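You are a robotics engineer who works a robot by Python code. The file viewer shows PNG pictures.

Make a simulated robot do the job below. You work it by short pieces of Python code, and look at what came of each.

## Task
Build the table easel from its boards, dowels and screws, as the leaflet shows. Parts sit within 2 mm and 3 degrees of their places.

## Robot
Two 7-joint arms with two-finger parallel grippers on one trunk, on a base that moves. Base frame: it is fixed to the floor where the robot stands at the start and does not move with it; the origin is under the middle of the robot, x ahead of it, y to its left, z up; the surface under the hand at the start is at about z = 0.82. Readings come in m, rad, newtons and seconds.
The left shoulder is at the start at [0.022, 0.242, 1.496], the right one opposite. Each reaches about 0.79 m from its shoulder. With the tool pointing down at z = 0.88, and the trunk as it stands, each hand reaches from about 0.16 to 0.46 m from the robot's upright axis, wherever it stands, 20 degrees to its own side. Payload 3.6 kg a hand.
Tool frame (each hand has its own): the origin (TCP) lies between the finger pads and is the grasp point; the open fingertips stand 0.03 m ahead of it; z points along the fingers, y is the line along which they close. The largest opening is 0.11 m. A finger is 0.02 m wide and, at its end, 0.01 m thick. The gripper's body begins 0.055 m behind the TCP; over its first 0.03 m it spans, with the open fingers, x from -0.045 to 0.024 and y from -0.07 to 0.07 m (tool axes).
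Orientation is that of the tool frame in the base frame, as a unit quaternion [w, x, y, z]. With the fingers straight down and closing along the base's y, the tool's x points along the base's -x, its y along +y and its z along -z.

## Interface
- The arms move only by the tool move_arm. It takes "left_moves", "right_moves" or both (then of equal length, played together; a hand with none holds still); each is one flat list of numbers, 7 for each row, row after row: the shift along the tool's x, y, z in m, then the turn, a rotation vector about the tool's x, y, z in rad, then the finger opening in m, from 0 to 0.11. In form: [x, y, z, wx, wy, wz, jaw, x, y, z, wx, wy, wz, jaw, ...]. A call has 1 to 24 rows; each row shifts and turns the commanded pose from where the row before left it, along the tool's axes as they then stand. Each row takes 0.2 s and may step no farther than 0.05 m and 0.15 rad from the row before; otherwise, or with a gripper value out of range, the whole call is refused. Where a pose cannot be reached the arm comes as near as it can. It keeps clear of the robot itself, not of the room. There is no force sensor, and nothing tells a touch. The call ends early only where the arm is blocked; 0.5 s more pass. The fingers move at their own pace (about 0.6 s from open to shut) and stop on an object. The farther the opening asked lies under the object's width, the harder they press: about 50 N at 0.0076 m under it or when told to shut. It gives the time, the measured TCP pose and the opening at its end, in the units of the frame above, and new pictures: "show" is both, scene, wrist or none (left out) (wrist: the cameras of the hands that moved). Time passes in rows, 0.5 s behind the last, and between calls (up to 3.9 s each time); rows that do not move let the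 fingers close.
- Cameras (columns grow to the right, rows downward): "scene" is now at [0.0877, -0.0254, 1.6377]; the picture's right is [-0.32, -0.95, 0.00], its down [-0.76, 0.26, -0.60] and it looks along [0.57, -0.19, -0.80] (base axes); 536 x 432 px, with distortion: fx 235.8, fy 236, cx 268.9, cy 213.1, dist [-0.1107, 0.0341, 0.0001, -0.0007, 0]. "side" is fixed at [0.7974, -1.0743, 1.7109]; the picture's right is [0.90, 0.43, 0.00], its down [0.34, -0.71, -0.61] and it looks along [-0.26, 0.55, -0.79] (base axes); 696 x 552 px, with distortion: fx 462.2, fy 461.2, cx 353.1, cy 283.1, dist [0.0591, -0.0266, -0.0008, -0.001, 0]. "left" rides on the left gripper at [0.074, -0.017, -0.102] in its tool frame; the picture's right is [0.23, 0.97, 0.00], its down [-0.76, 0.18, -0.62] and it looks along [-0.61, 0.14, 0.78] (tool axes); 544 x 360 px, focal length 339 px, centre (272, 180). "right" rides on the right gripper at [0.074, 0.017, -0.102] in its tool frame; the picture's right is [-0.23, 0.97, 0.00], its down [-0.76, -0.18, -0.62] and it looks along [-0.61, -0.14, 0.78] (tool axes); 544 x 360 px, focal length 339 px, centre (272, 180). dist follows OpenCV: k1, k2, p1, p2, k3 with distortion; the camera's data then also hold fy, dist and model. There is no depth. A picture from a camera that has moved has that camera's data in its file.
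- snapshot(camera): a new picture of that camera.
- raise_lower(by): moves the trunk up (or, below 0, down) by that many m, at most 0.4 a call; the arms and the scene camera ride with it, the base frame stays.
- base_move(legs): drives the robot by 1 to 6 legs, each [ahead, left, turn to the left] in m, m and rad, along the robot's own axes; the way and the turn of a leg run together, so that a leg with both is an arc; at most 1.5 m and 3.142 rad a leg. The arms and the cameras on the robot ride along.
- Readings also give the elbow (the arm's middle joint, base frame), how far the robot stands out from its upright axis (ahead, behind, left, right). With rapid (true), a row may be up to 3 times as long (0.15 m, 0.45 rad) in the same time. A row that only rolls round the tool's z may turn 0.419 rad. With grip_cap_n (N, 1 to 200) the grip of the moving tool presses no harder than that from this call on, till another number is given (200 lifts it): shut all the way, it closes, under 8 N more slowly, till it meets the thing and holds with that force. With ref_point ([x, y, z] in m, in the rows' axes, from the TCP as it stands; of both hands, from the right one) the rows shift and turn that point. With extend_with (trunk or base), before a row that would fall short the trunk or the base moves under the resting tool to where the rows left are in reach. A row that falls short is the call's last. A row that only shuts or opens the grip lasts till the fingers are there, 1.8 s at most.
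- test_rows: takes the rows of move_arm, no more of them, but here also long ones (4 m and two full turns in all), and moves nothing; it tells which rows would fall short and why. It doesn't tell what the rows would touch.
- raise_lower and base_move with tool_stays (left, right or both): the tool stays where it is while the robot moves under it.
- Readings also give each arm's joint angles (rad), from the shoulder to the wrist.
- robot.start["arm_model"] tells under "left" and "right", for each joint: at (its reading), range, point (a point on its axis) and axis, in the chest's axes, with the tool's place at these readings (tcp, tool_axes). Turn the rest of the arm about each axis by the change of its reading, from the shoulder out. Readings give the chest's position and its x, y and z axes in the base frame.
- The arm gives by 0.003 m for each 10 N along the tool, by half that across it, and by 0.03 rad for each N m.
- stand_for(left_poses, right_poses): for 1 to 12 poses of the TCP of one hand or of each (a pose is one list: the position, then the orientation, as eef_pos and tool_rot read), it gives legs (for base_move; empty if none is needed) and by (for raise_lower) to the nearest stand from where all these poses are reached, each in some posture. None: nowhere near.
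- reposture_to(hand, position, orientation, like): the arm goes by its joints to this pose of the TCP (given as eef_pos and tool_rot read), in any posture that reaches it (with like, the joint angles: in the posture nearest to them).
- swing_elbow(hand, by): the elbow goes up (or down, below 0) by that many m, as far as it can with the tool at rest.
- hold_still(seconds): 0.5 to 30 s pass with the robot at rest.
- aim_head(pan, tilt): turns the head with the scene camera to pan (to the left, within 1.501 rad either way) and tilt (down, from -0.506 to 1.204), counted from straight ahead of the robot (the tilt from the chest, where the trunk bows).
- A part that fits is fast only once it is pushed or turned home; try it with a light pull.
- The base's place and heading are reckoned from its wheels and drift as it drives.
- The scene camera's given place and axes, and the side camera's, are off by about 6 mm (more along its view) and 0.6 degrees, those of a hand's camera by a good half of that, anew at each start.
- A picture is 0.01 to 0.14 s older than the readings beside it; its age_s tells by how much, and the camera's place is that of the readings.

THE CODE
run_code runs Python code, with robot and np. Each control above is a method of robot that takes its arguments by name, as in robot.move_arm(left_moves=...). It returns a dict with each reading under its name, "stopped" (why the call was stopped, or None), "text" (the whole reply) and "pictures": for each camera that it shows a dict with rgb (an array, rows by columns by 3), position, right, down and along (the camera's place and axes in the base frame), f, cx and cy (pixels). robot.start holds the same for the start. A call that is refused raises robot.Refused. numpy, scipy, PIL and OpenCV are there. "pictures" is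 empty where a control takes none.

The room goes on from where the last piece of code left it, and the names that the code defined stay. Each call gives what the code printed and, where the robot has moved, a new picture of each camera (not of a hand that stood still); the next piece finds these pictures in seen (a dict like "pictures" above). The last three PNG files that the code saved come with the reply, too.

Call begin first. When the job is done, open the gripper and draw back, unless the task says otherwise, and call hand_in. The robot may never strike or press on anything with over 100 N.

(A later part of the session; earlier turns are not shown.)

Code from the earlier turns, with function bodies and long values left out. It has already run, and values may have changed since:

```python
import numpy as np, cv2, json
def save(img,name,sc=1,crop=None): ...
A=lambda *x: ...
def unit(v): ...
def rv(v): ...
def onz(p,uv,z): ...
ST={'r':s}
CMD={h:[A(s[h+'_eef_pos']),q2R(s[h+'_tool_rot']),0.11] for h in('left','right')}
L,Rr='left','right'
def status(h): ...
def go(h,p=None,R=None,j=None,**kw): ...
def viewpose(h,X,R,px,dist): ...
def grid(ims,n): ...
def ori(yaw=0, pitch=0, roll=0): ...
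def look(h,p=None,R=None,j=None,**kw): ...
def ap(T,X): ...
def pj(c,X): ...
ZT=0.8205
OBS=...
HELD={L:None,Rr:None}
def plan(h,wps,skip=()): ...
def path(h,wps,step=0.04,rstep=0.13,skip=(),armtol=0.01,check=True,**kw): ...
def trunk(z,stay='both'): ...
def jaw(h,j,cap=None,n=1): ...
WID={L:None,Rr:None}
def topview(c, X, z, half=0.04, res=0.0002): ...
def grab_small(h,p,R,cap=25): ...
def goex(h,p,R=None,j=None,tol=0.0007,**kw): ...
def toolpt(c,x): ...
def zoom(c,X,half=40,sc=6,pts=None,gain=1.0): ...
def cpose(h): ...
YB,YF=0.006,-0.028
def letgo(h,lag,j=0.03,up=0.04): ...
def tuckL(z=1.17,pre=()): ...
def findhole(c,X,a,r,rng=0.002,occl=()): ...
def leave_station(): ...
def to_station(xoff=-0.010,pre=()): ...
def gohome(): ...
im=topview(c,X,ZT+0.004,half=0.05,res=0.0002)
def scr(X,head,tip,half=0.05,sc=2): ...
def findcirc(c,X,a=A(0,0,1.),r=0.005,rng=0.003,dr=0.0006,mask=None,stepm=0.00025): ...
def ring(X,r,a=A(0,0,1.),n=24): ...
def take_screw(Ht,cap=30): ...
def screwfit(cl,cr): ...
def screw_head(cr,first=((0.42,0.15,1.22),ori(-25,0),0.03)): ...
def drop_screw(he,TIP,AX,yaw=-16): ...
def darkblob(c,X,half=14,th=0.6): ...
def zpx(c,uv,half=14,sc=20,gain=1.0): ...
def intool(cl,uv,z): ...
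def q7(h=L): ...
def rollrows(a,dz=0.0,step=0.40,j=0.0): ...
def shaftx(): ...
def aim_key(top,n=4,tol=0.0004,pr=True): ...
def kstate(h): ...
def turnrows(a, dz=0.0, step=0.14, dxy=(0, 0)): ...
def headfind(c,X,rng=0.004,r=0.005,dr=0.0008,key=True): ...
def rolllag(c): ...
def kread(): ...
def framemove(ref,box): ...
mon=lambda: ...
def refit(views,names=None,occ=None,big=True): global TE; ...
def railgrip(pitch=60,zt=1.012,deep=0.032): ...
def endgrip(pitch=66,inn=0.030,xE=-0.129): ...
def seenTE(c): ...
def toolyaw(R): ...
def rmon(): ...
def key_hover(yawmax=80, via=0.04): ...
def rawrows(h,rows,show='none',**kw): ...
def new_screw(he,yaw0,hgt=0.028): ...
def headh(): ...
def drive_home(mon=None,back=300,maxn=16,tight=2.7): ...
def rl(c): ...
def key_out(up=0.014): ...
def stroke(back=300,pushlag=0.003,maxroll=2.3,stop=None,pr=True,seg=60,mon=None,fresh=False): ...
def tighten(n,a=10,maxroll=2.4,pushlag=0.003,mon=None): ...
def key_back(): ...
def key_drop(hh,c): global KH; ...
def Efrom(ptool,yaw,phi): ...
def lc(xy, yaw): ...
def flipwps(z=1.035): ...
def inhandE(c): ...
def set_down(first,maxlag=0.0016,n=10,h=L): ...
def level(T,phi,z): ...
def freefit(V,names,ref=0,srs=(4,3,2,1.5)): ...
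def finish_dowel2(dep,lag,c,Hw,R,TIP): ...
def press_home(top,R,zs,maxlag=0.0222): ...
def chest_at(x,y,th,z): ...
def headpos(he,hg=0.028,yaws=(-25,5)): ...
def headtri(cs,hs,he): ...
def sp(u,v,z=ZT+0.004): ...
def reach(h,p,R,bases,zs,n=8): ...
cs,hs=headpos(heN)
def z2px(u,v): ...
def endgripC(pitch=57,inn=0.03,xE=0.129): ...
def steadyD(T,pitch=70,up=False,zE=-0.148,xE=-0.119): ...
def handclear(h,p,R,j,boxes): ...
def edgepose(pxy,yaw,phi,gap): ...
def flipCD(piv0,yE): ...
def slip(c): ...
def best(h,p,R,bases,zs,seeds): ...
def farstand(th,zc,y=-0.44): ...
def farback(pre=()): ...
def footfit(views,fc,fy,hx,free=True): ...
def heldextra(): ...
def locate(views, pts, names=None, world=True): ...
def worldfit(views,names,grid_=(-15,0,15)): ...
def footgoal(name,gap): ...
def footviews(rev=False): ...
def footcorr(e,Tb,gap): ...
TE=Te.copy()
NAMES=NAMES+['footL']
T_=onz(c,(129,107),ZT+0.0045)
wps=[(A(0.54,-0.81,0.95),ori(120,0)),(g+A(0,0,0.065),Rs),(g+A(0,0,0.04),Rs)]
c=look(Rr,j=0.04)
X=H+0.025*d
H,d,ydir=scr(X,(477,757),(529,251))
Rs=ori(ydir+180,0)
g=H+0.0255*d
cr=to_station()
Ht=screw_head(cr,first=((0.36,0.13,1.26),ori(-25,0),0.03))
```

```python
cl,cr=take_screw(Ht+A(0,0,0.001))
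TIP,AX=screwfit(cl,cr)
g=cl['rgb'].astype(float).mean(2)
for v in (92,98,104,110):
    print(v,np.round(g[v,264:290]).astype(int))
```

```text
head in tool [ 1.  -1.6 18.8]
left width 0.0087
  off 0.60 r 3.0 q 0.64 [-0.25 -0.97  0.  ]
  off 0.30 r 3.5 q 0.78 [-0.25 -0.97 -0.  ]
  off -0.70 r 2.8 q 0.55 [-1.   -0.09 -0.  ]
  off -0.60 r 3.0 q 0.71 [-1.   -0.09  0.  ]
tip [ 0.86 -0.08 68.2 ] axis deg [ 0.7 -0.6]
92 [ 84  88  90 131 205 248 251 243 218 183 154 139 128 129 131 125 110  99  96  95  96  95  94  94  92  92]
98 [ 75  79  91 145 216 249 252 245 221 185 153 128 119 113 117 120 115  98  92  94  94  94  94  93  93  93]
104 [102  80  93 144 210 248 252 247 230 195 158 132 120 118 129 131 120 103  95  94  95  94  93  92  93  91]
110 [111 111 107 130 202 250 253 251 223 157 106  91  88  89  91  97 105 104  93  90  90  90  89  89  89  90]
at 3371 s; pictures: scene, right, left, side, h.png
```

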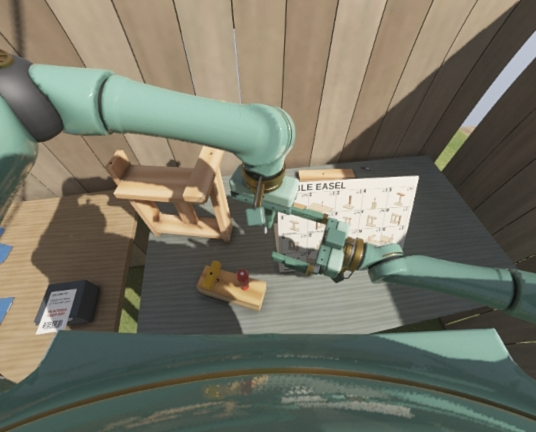

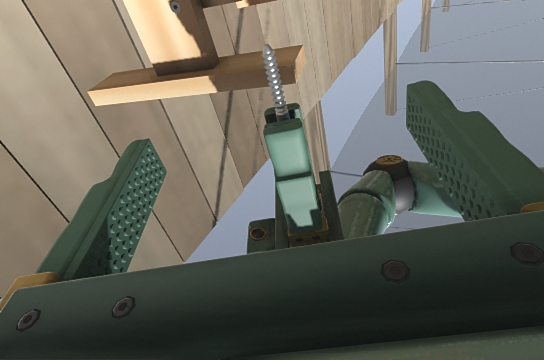

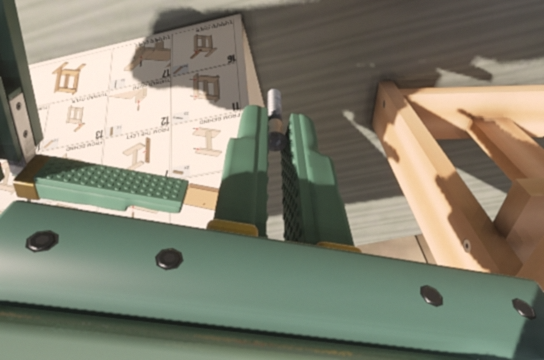

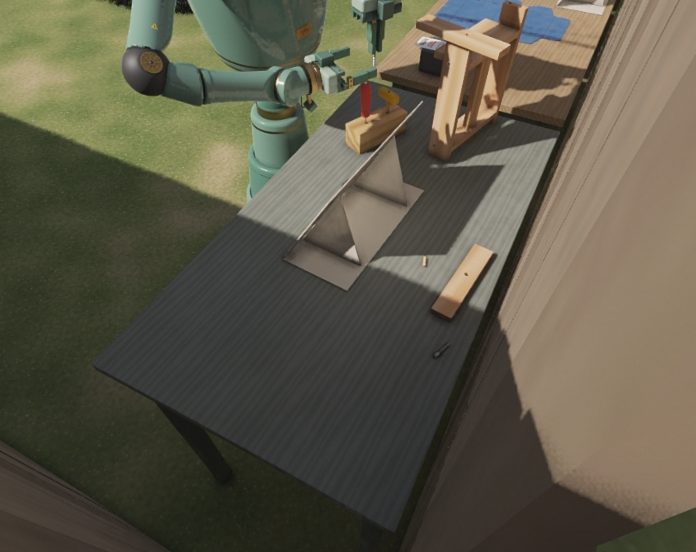

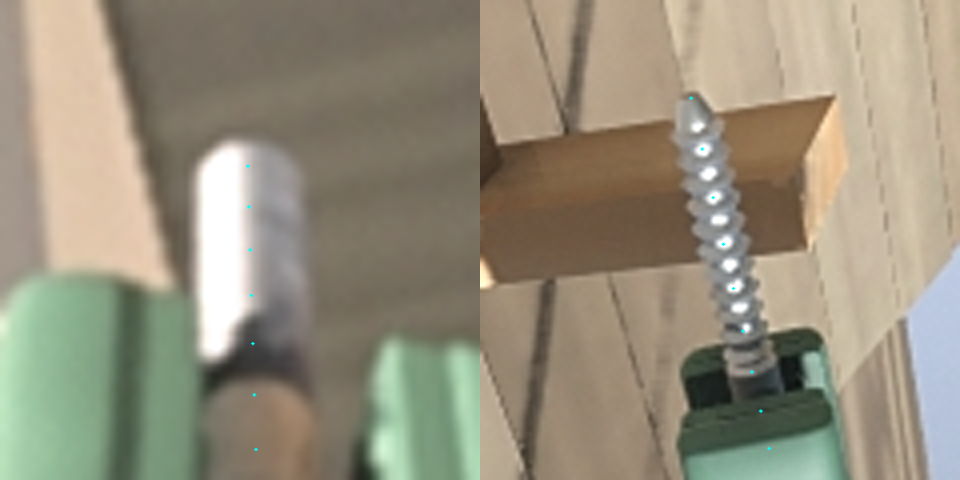

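```python
go(L,CMD[L][0]+A(0,0,0.06),quiet=True)
path(Rr,[(A(0.32,-0.12,1.13),ori(58,50))],quiet=True)
trunk(1.47)
go(L,A(0.38,0.06,1.31),ori(-25,0),quiet=True)
heS1=A(-0.131,YB,-0.2012); heS2=A(0.131,YB,-0.2012)
poses=[(viewpose(L,ap(TE,A(0.0,-0.03,-0.15)),ori(-16,0),(272,70),0.32),ori(-16,0)),
       (viewpose(L,ap(TE,heS1),ori(10,0),(170,70),0.25),ori(10,0)),
       (viewpose(L,ap(TE,heS1),ori(-55,0),(360,70),0.24),ori(-55,0))]
print([np.round(p,3) for p,_ in poses]); plan(L,poses)
V=[look(L,*v) for v in poses]
x=worldfit(V,NAMES)
refit(V,NAMES,big=False); print(TE)
```

```text
chest [-0.0028  0.0664  1.4706] [ 0.9866 -0.1627 -0.0094] L [0.3507 0.0209 1.2298] R [ 0.3199 -0.1216  1.128 ]
[array([0.514, 0.256, 1.326]), array([0.514, 0.179, 1.303]), array([0.506, 0.079, 1.296])]
hand {} arm {} q [ 1.67  0.35 -1.66  1.37  2.25 -1.86  0.8 ] True | every row is in reach
[(440, [-2.0, 7.6, 10.9]), (440, [-2.0, 7.6, 10.9]), (238, [16.0, 2.7, 5.7]), (220, [-13.8, 10.9, 6.3]), (159, [-3.9, 3.2, 19.9])]
fit n 730 med px 0.27 in 0.85 x [-0.34 -0.24  0.5  -2.95  0.44 -3.35] sd [0.41 0.39 0.25 1.24 1.49 1.15]
[[ 0.2755  0.9613 -0.0015  0.5772]
 [ 0.9613 -0.2755 -0.0043  0.2449]
 [-0.0045 -0.0003 -1.      0.9799]
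 [ 0.      0.      0.      1.    ]]
at 3383 s; pictures: scene, right, left, side, s.png
```

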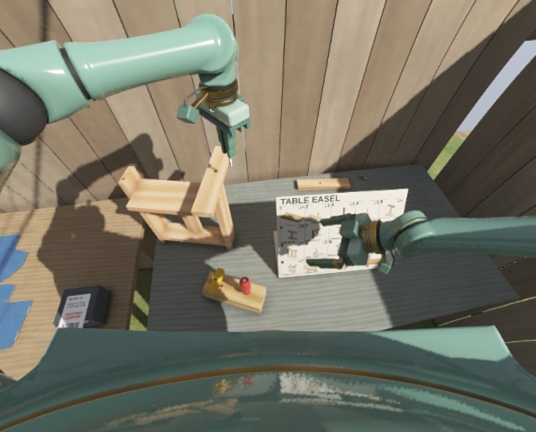

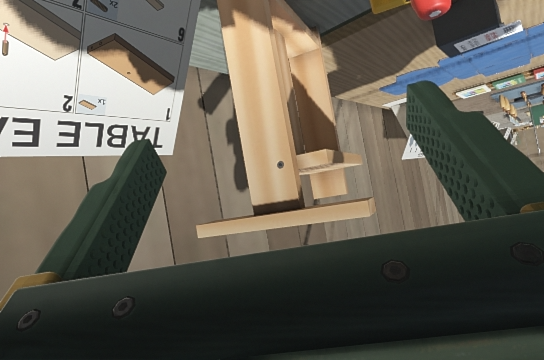

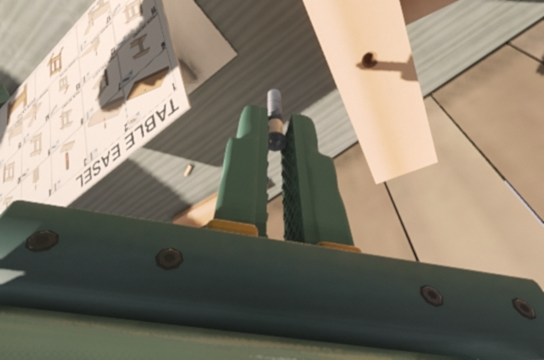

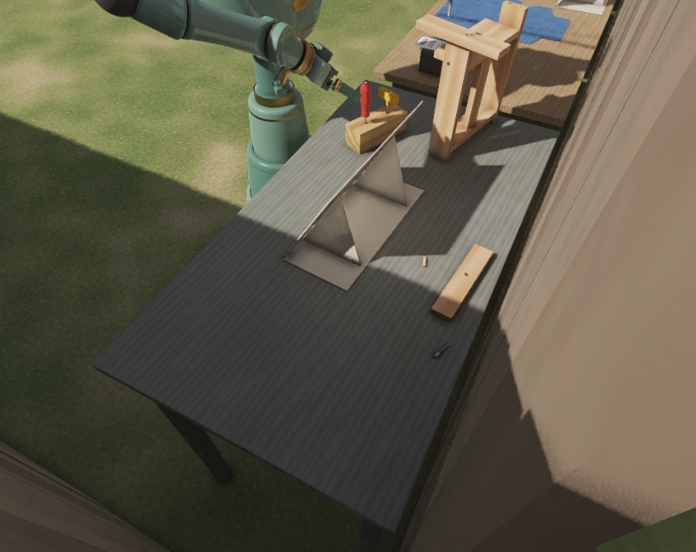

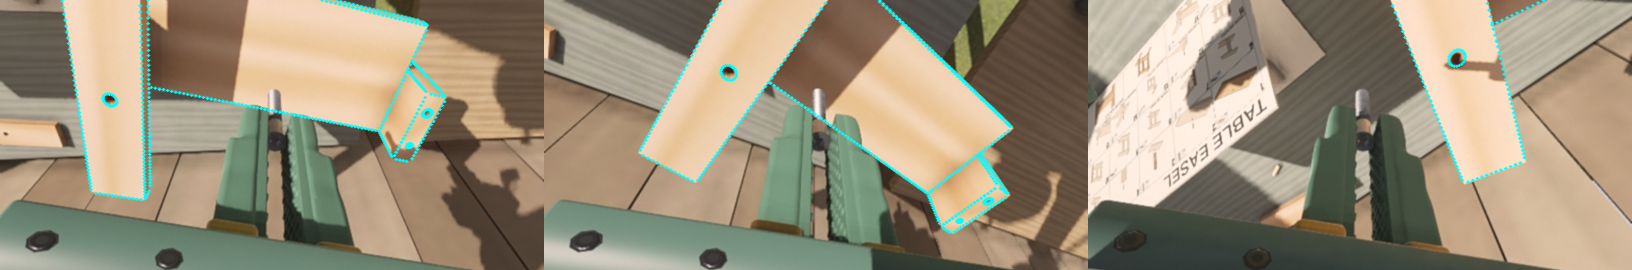

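```python
drop_screw(heS1,TIP,AX,yaw=-16)
save(im,'b.png')
go(L,CMD[L][0]+A(0,0,0.03),j=0.09,quiet=True)
cs,hs=headpos(heS1); P=headtri(cs,hs,heS1)
```

```text
circle-model [ 1.7 -1.2] hole-tip [1.12 0.21]
circle-model [ 1.2 -0.2] hole-tip [-0.85 -0.09]
circle-model [ 0.7 -0.1] hole-tip [ 0.72 -0.39]
(depth, lag) mm [(-0.1, 0.5), (1.0, 1.4), (3.5, 1.0), (5.9, 0.6), (6.3, 2.1)] side [-0.4  0.1]
Traceback (most recent call last):
  File "code315", line 1, in <module>
    drop_screw(heS1,TIP,AX,yaw=-16)
    ~~~~~~~~~~^^^^^^^^^^^^^^^^^^^^^
  File "code145", line 20, in drop_screw
    if dep<0.017: raise RuntimeError('screw stopped early')
                  ^^^^^^^^^^^^^^^^^^^^^^^^^^^^^^^^^^^^^^^^^
RuntimeError: screw stopped early
at 3395 s; pictures: scene, left, side, a.png
```

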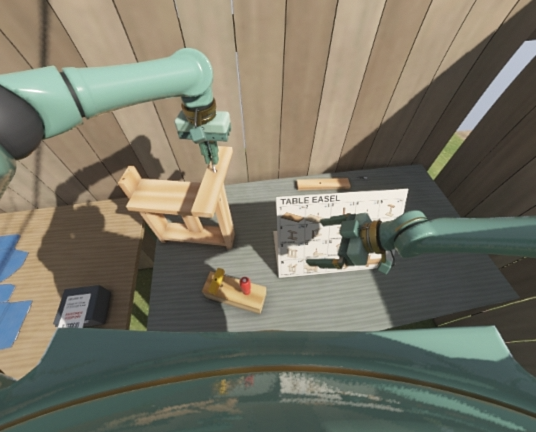

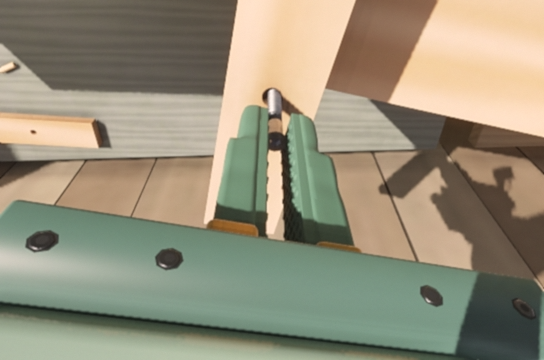

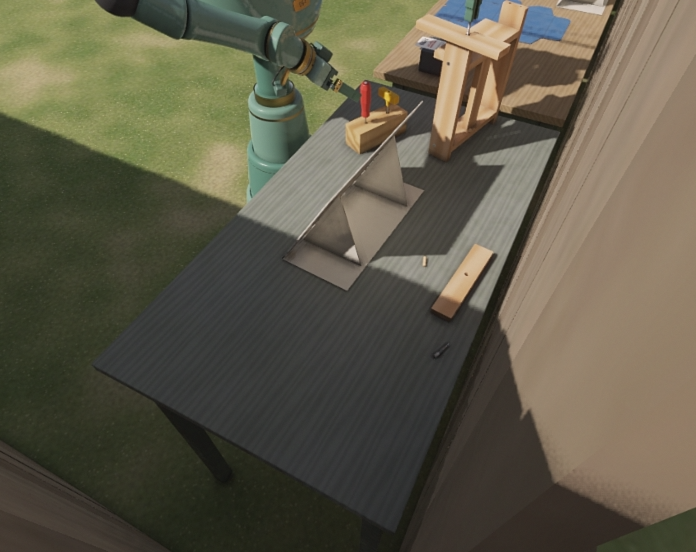

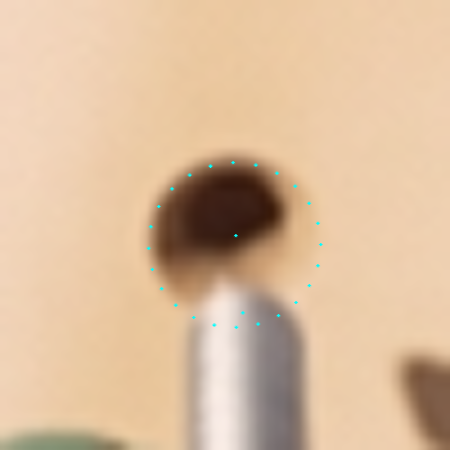

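```python
c=look(L); Hw=ap(TE,heS1)
tp=toolpt(c,TIP); print('tip-hole',np.round((tp-Hw)*1e3,1)); status(L)
ax=c['R']@AX; ent=tp+ax*((Hw[2]-tp[2])/ax[2])
hc=findcirc(c,Hw,r=0.0054); print('circle - entry',np.round((hc-ent)*1e3,1))
save(zoom(c,Hw,half=20,sc=18,pts=np.vstack([ring(hc,0.0054),ent])),'a.png')
```

```text
tip-hole [-0.6  0.7 -6.6]
left t 3395.5 p [0.5463 0.1181 1.2435] err mm [-1.0102  0.4505  1.8635] rot deg [-0.11 -0.08  0.  ] w 0.0087 q [ 1.62  0.41 -1.77  1.26  2.15 -1.68  1.25]
circle - entry [ 0.3 -0.6  0. ]
at 3396 s; pictures: scene, side, a.png
```

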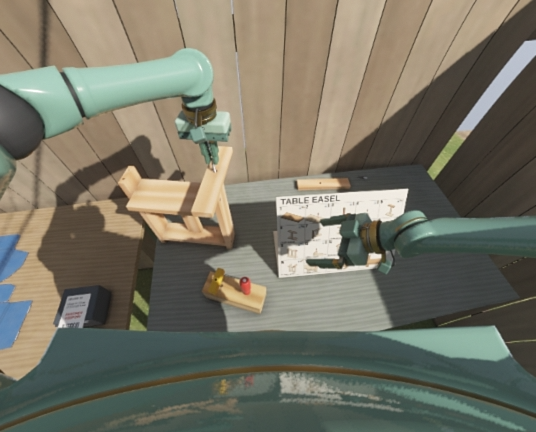

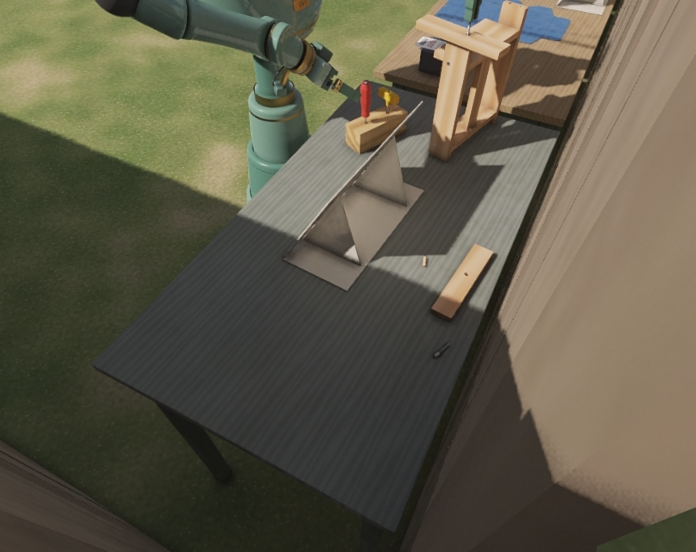

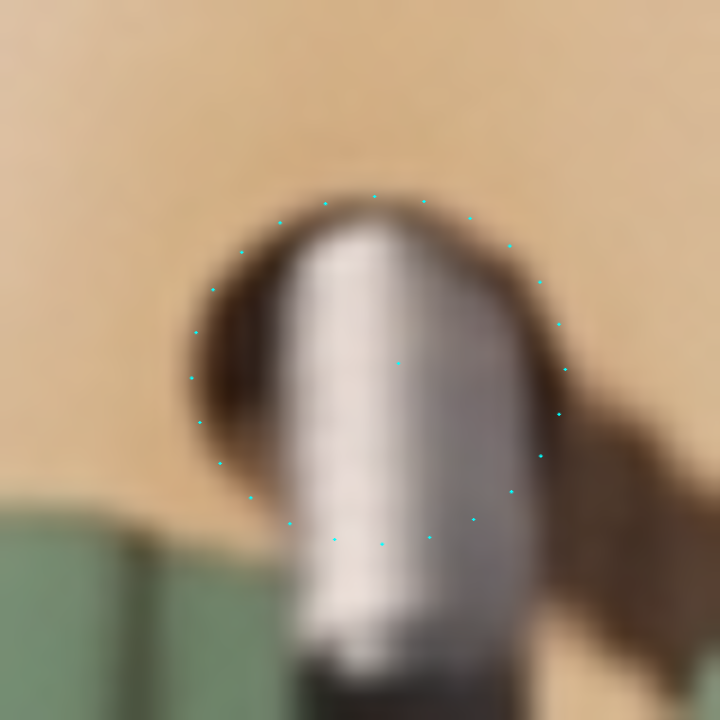

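```python
def pushdown(Hw,TIP,shift=(0,0),maxlag=0.003,n=12,maxdep=0.024):
    log=[]
    for i in range(n):
        dxy=A(shift[0],shift[1],0) if i==0 else A(0,0,0)
        r=go(L,CMD[L][0]+dxy+A(0,0,-0.0018),step=0.005,quiet=True,check=False,show='wrist')
        c=look(L) if r is None else cpose(L,r) if False else look(L)
        dep=Hw[2]-toolpt(c,TIP)[2]; lag=c['P'][2]-CMD[L][0][2]; log.append((round(dep*1e3,1),round(lag*1e3,1)))
        if lag>maxlag or dep>maxdep: break
    print(log); return dep,lag
dep,lag=pushdown(Hw,TIP,(0.0003,-0.0008),maxlag=0.0035)
```

```text
[(np.float64(9.6), np.float64(0.4)), (np.float64(11.4), np.float64(0.4)), (np.float64(13.7), np.float64(-0.0)), (np.float64(15.2), np.float64(0.3)), (np.float64(16.7), np.float64(0.5)), (np.float64(18.8), np.float64(0.2)), (np.float64(20.3), np.float64(0.6)), (np.float64(22.3), np.float64(0.4)), (np.float64(22.6), np.float64(1.8)), (np.float64(20.9), np.float64(5.3))]
at 3406 s; pictures: scene, left, side
```

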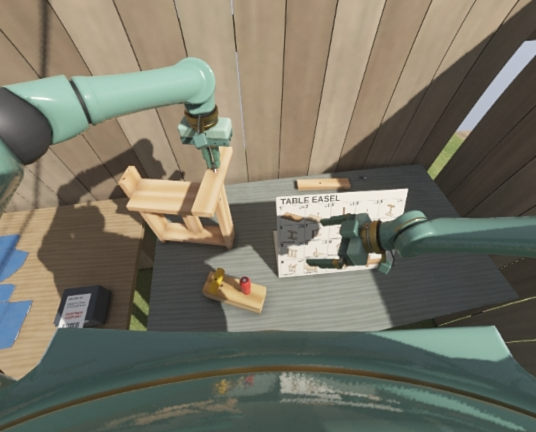

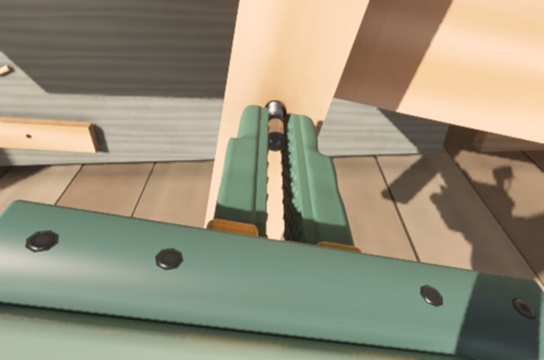

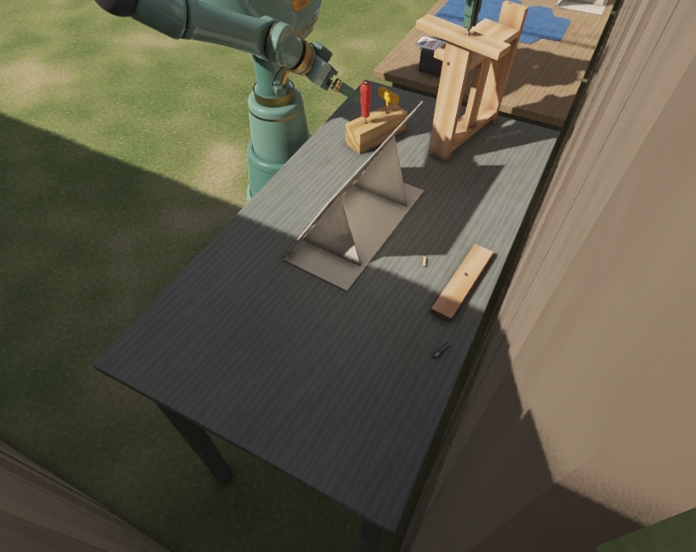

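```python
letgo(L,lag,j=0.03,up=0.04)
go(L,CMD[L][0]+A(0,0,0.03),j=0.09,quiet=True)
cs,hs=headpos(heS1); P=headtri(cs,hs,heS1)
Km=A(0.3395,0.1625,0.9566)
Rk=ori(-116.6,0)
wk=[(A(0.42,0.17,1.30),ori(-50,0)),(A(0.31,0.19,1.25),Rk),(A(0.30,0.185,1.12),Rk),(A(0.315,0.175,1.04),Rk)]
plan(L,wk)
sv=OBS.pop('key'); plan(L,wk+[(A(0.339,0.162,1.0),Rk),(A(0.339,0.162,0.952),Rk),(A(0.339,0.162,1.03),Rk),(A(0.30,0.185,1.04),Rk)]); OBS['key']=sv
print(np.round(ap(TE,np.array([[-0.131+sx*0.025,-0.131,-0.19] for sx in (-1,1)])),3))
```

```text
head - hole mm [ 0.6  3.8 16.8] ([0.002, 0.002],)
hand {} arm {} q [ 0.95  0.73 -1.68  2.    1.36 -1.57 -0.01] True | every row is in reach
hand {'red': 0.029} arm {'footL': 0.025} q [ 0.92  0.77 -1.69  2.06  1.33 -1.57  0.01] True | every row is in reach
[[0.409 0.132 1.171]
 [0.422 0.18  1.17 ]]
at 3413 s; pictures: scene, left, side, a.png
```

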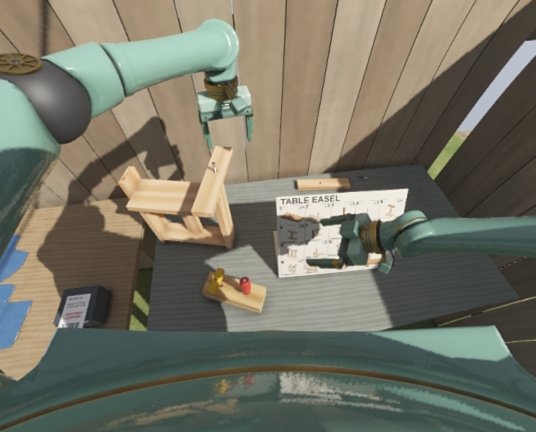

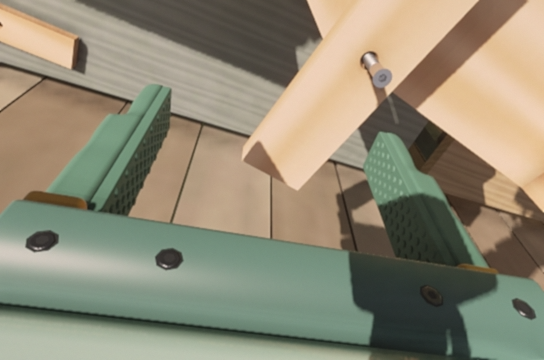

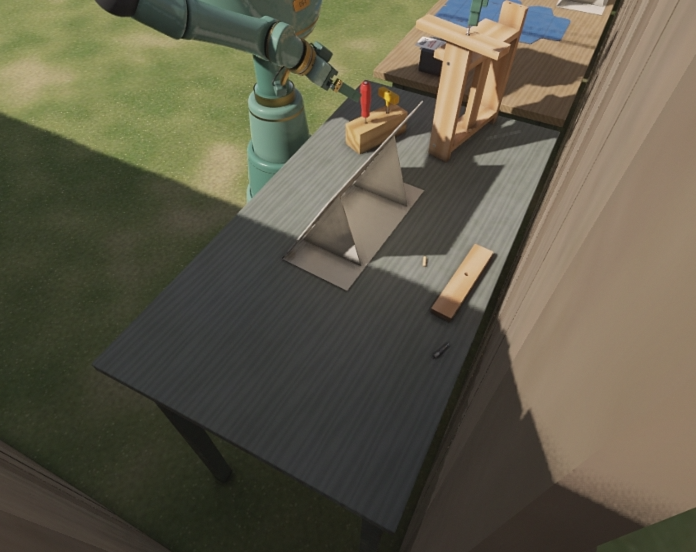

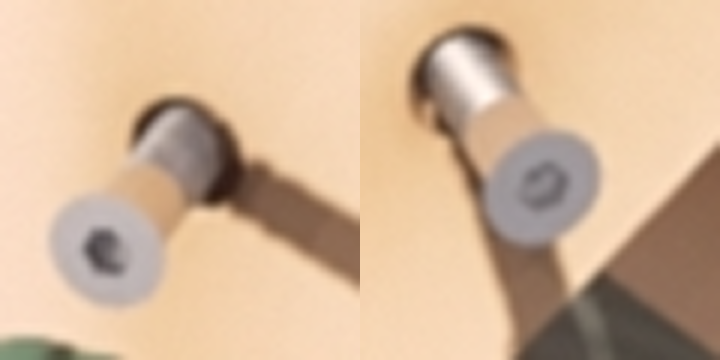

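```python
u=pj(cs[0],hs[0])[0]+A(-12.2,11.7); h0=findcirc(cs[0],onz(cs[0],u,hs[0][2]),r=0.005,rng=0.002)
P=headtri(cs,[h0,hs[1]],heS1)
path(L,wk,quiet=True)
c1=look(L,j=0.11)
c2=look(L,A(0.335,0.165,1.02),Rk)
b1=darkblob(c1,Km); b2=darkblob(c2,Km); print(b1,b2,onz(c1,b1,0.9566),onz(c2,b2,0.9566))
cr=look(Rr,A(0.30,-0.10,1.15),ori(66,66))
save(cr['rgb'],'b.png',2)
```

```text
head - hole mm [-0.5 -1.1 28.3] ([0.0, 0.0],)
[312.4828  88.0854] [274.8277  94.6924] [0.3362 0.1673 0.9566] [0.3361 0.168  0.9566]
at 3423 s; pictures: scene, right, left, side, a.png, b.png
```

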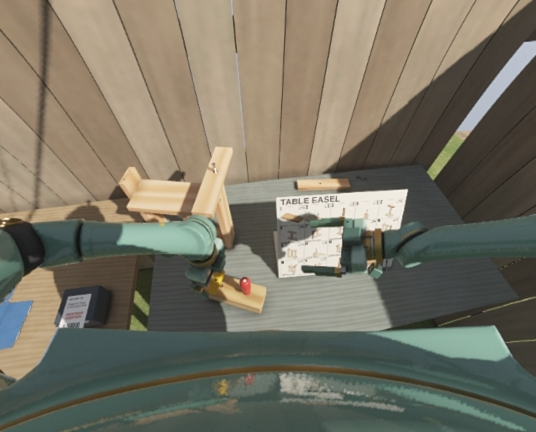

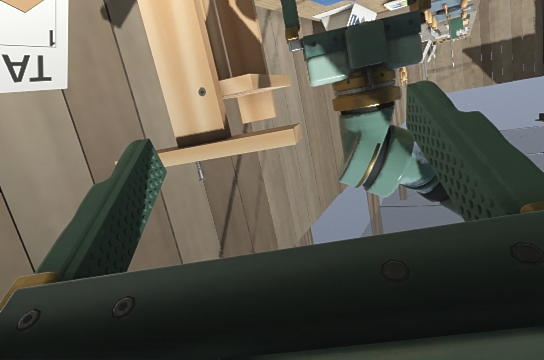

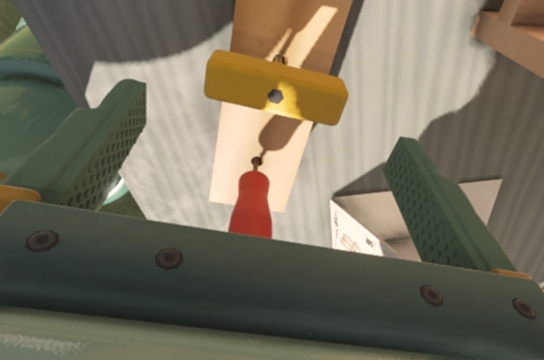

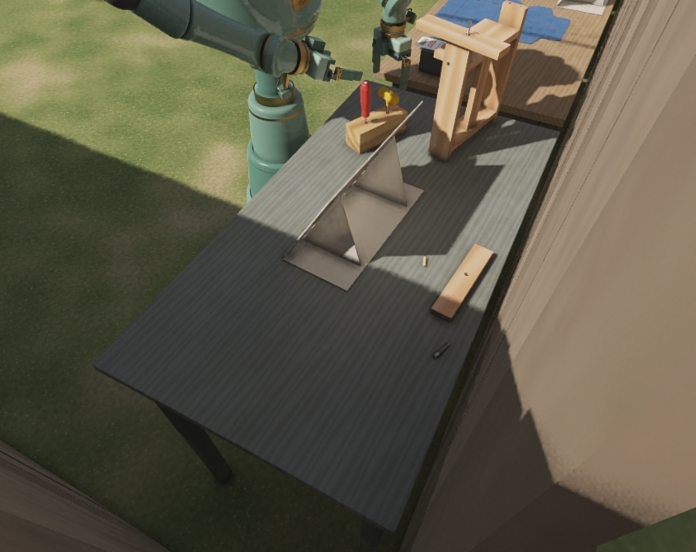

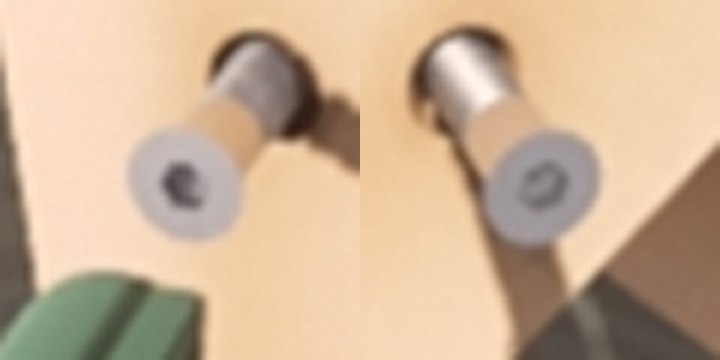

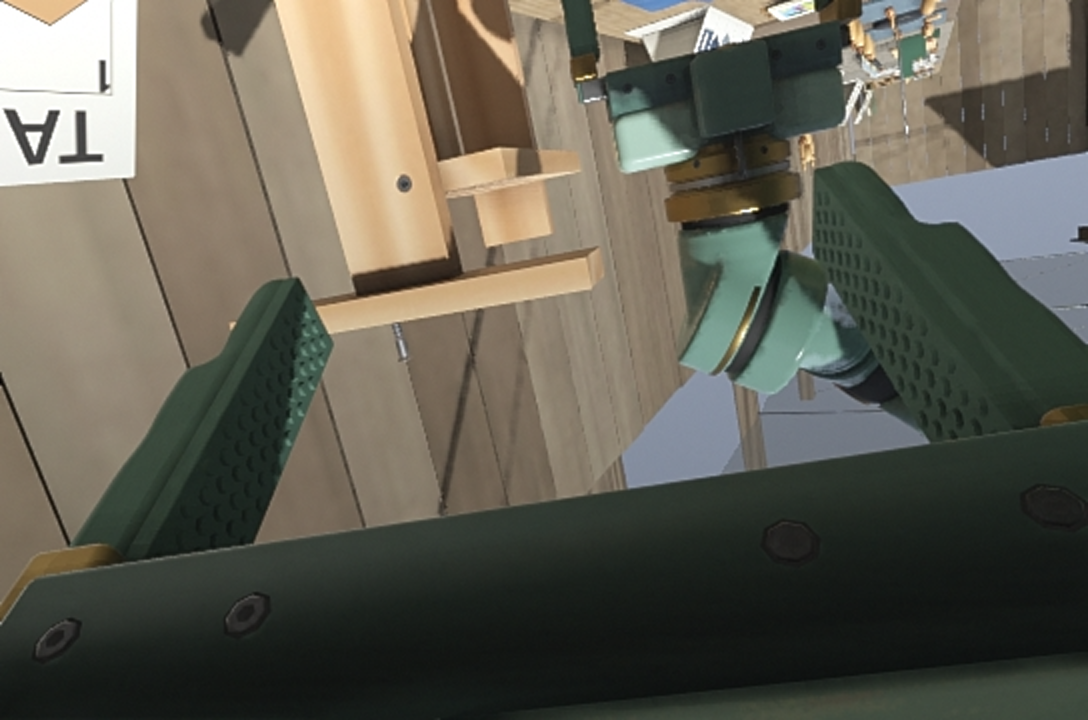

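```python
Km=(onz(c1,b1,0.9566)+onz(c2,b2,0.9566))/2
save(grid([zoom(c1,Km,half=85,sc=4),zoom(c2,Km,half=85,sc=4)],2),'b.png')
print(pj(c2,Km), 'hole',onz(c2,(279,62),0.891))
hc=Km-A(0,0,0.0105)
pg=hc-Rk@A(0.0003,0.0007,0.006)
OBS_key=OBS.pop('key')
c=goex(L,pg+A(0,0,0.04),Rk)
path(L,[(pg,Rk)],step=0.012)
c=look(L)
print('mark seen',intool(c,darkblob(c,Km),-0.0045)*1e3)
hh=findhole(c,A(0.337,0.166,0.891),A(0,0,1.),0.005,rng=0.005); print(hh)
save(zoom(c,A(0.337,0.166,0.891),half=25,sc=14,gain=1.5),'a.png')
cr=look(Rr); save(cr['rgb'],'c.png',2)
```

```text
[[275.0708  95.333 ]] hole [0.3381 0.1621 0.891 ]
left t 3426.3 p [0.3364 0.1694 0.9525] err mm [0.9314 1.6934 0.4   ] rot deg [ 0.   -0.   -0.04] w 0.11 q [ 0.83  0.6  -1.71  1.64  1.22 -1.32 -0.23]
mark seen [-0.4418 -0.7841 -4.5   ]
[0.3384 0.1622 0.891 ]
at 3427 s; pictures: scene, left, side, b.png, a.png, c.png
```

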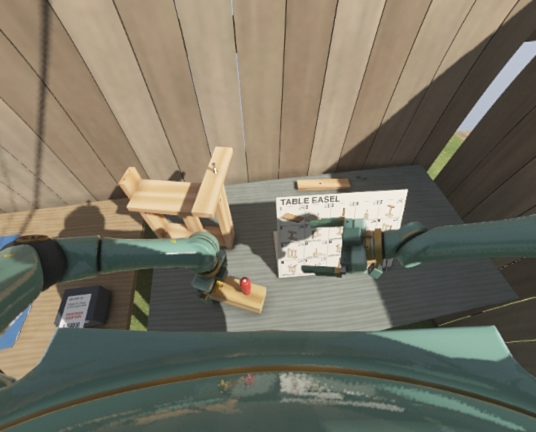

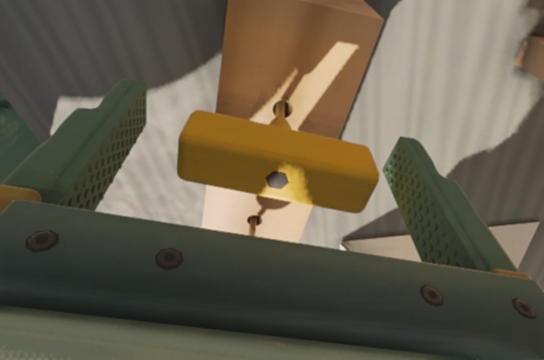

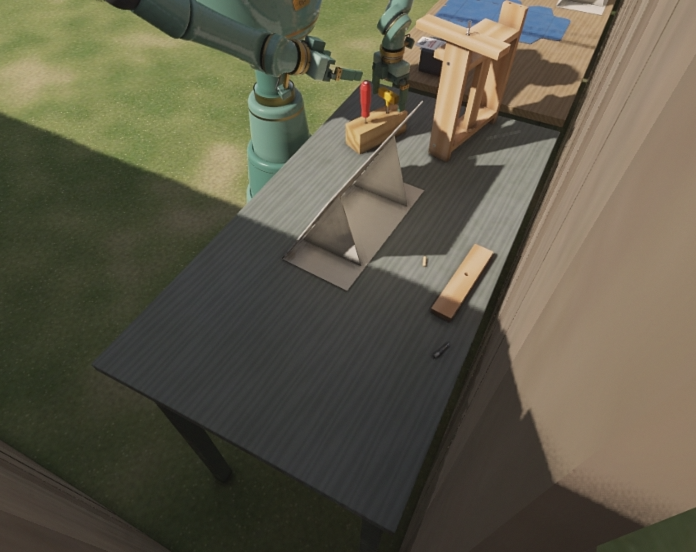

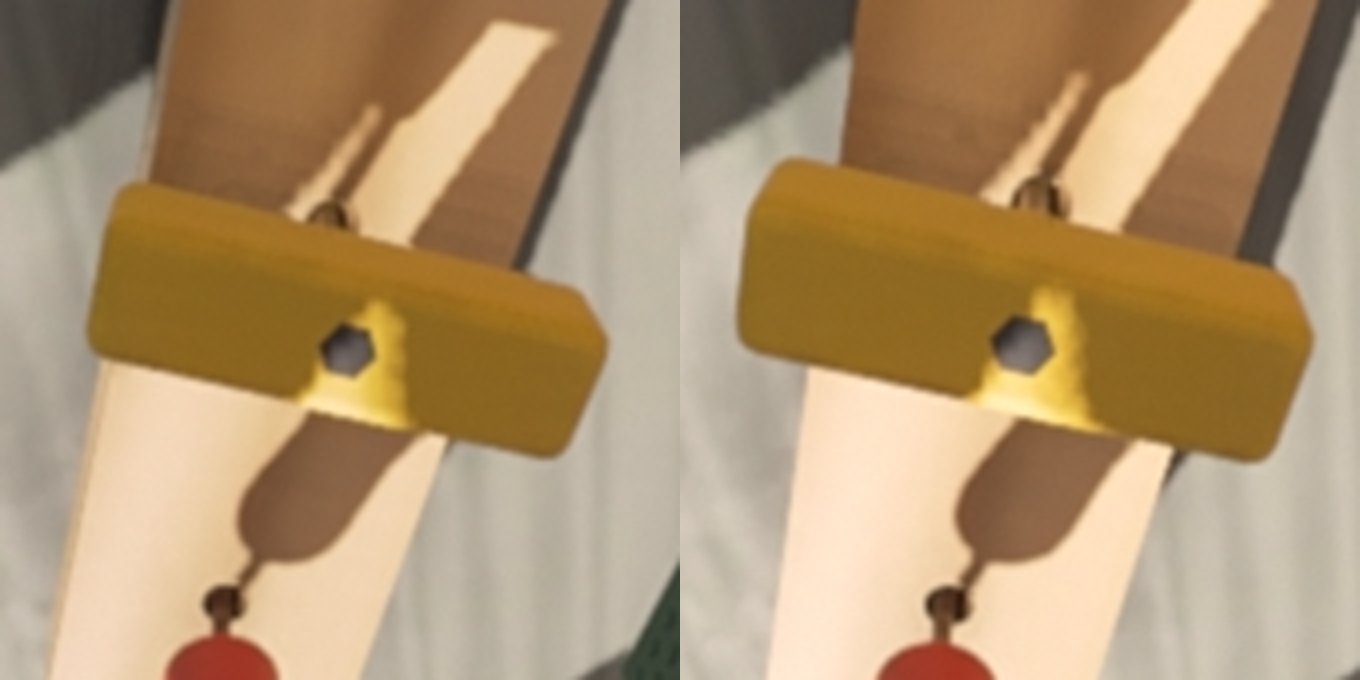

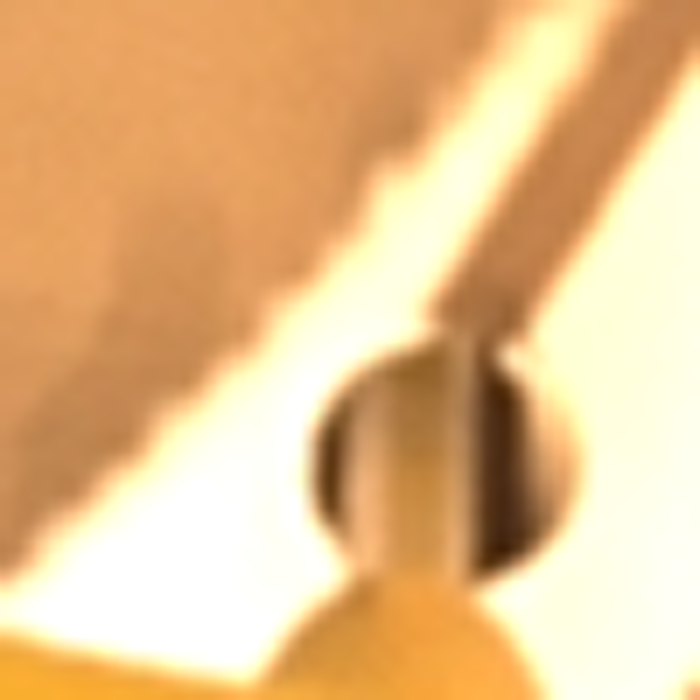

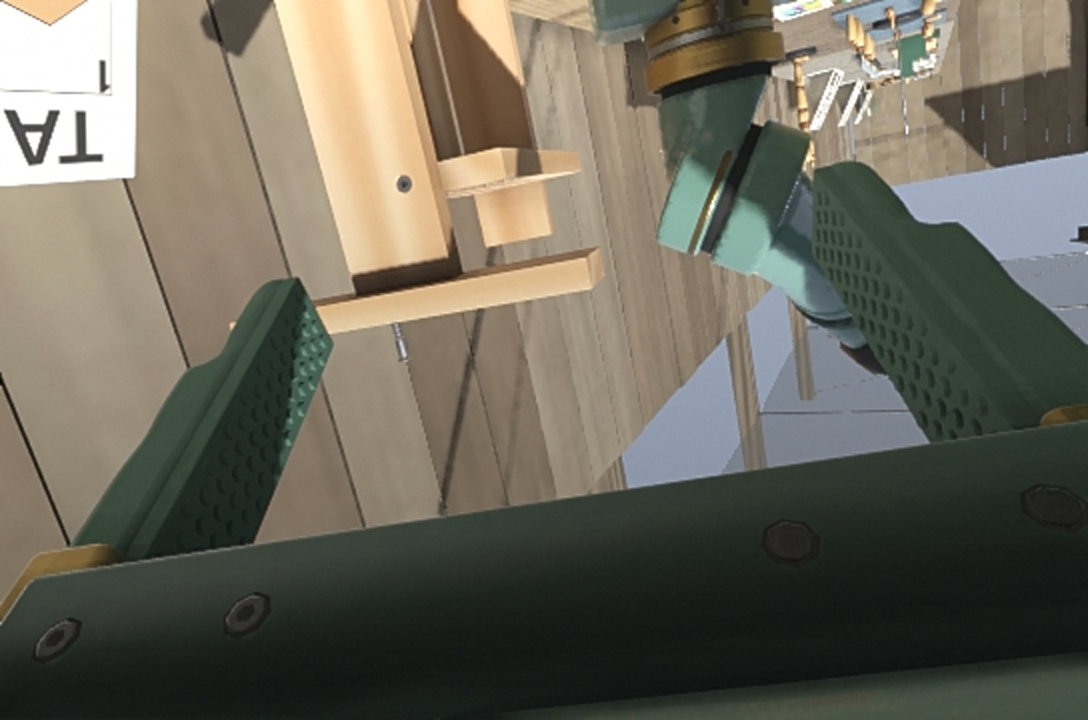

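```python
KH=hh.copy()
def keygrab(Km,hh,Rk):
    tip=A(hh[0],hh[1],0.8275); z=unit(tip-Km); w=np.cross(A(0,0,-1.),z); Rt=rv(w)@Rk
    hc=Km+0.0105*z; pg=hc-Rt@A(0.0003,0.0007,0.006)
    c=goex(L,pg,Rt)
    print('mark seen',intool(c,darkblob(c,Km),-0.0045)*1e3)
    jaw(L,0.085); jaw(L,0.0,cap=200); WID[L]=ST['r']['left_width']; print(WID[L])
    pv=tip+A(0,0,0.1245+0.008)-Rk@A(0,0.0006,0)
    go(L,pv,Rk,step=0.01,check=False,quiet=True)
    go(L,pv+A(0,0,0.068),step=0.015,check=False,quiet=True)
    HELD[L]=np.array([[0.0,0,z] for z in np.linspace(0.02,0.1245,12)])
    return look(L)
c=keygrab(Km,hh,Rk)
path(L,[(A(0.305,0.185,1.04),Rk),(A(0.30,0.185,1.14),Rk),(A(0.31,0.19,1.30),Rk),(A(0.36,0.16,1.36),ori(-70,0)),(A(0.47,0.14,1.36),ori(-16,0))],quiet=True)
c=look(L)
print('mark',intool(c,darkblob(c,toolpt(c,A(0,0,-0.0045))),-0.0045)*1e3)
print('ideal tip px',pj(c,toolpt(c,A(0,0.0007,0.1245))))
save(zpx(c,(273,62),half=20,sc=20,gain=1.0),'a.png')
```

```text
mark seen [-0.0933 -0.7854 -4.5   ]
0.0755
mark [-2.0459  0.1071 -4.5   ]
ideal tip px [[273.9282  57.8128]]
origin px 253 42 (px = origin + zoomed/20 - 0.5)
at 3439 s; pictures: scene, left, side, a.png
```

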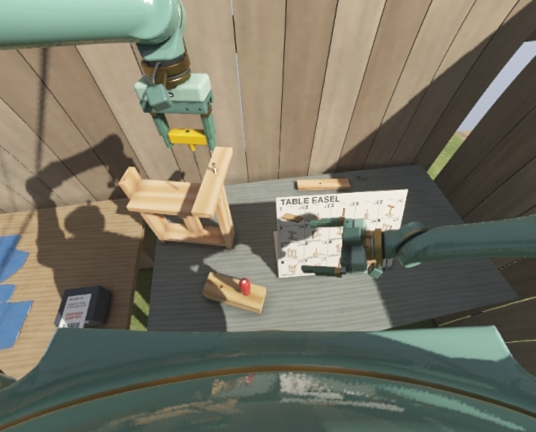

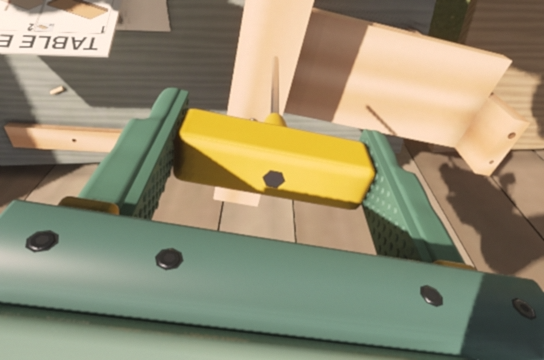

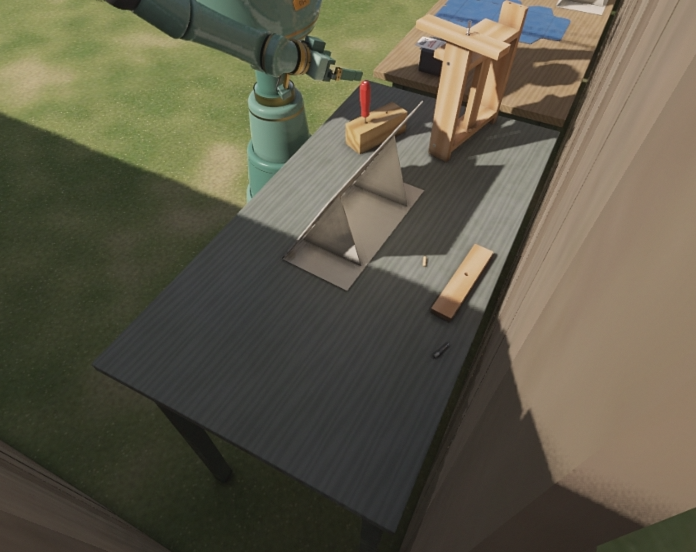

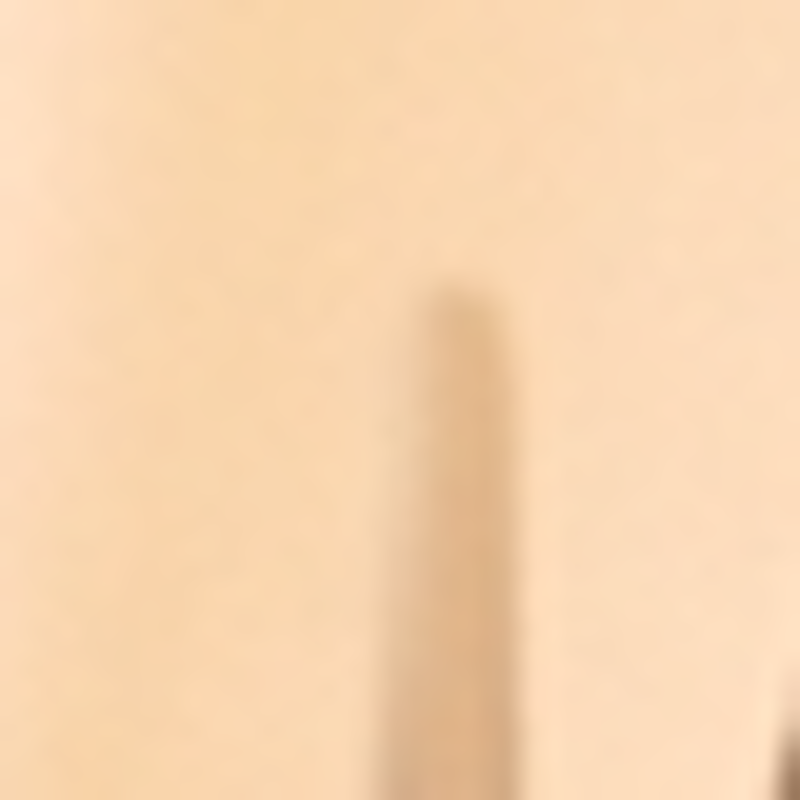

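```python
go(L,A(0.42,0.07,1.36),ori(-30,0),quiet=True)
cl=look(L); cr=look(Rr,A(0.32,-0.07,1.20),ori(58,75))
tp=toolpt(cl,A(0,0.0007,0.1245)); u=pj(cr,tp)[0]; print(u)
save(zpx(cr,u,half=20,sc=20),'b.png')
save(zpx(cl,(273,62),half=20,sc=20,gain=1.3),'a.png')
u2=pj(cr,toolpt(cl,A(0,0.0007,0.05)))[0]; print(u2)
save(zpx(cr,u2,half=20,sc=20),'c.png')
```

```text
[285.1887 134.5285]
origin px 265 115 (px = origin + zoomed/20 - 0.5)
origin px 253 42 (px = origin + zoomed/20 - 0.5)
[300.5916 207.8182]
origin px 281 188 (px = origin + zoomed/20 - 0.5)
at 3443 s; pictures: scene, right, left, side, b.png, a.png, c.png
```

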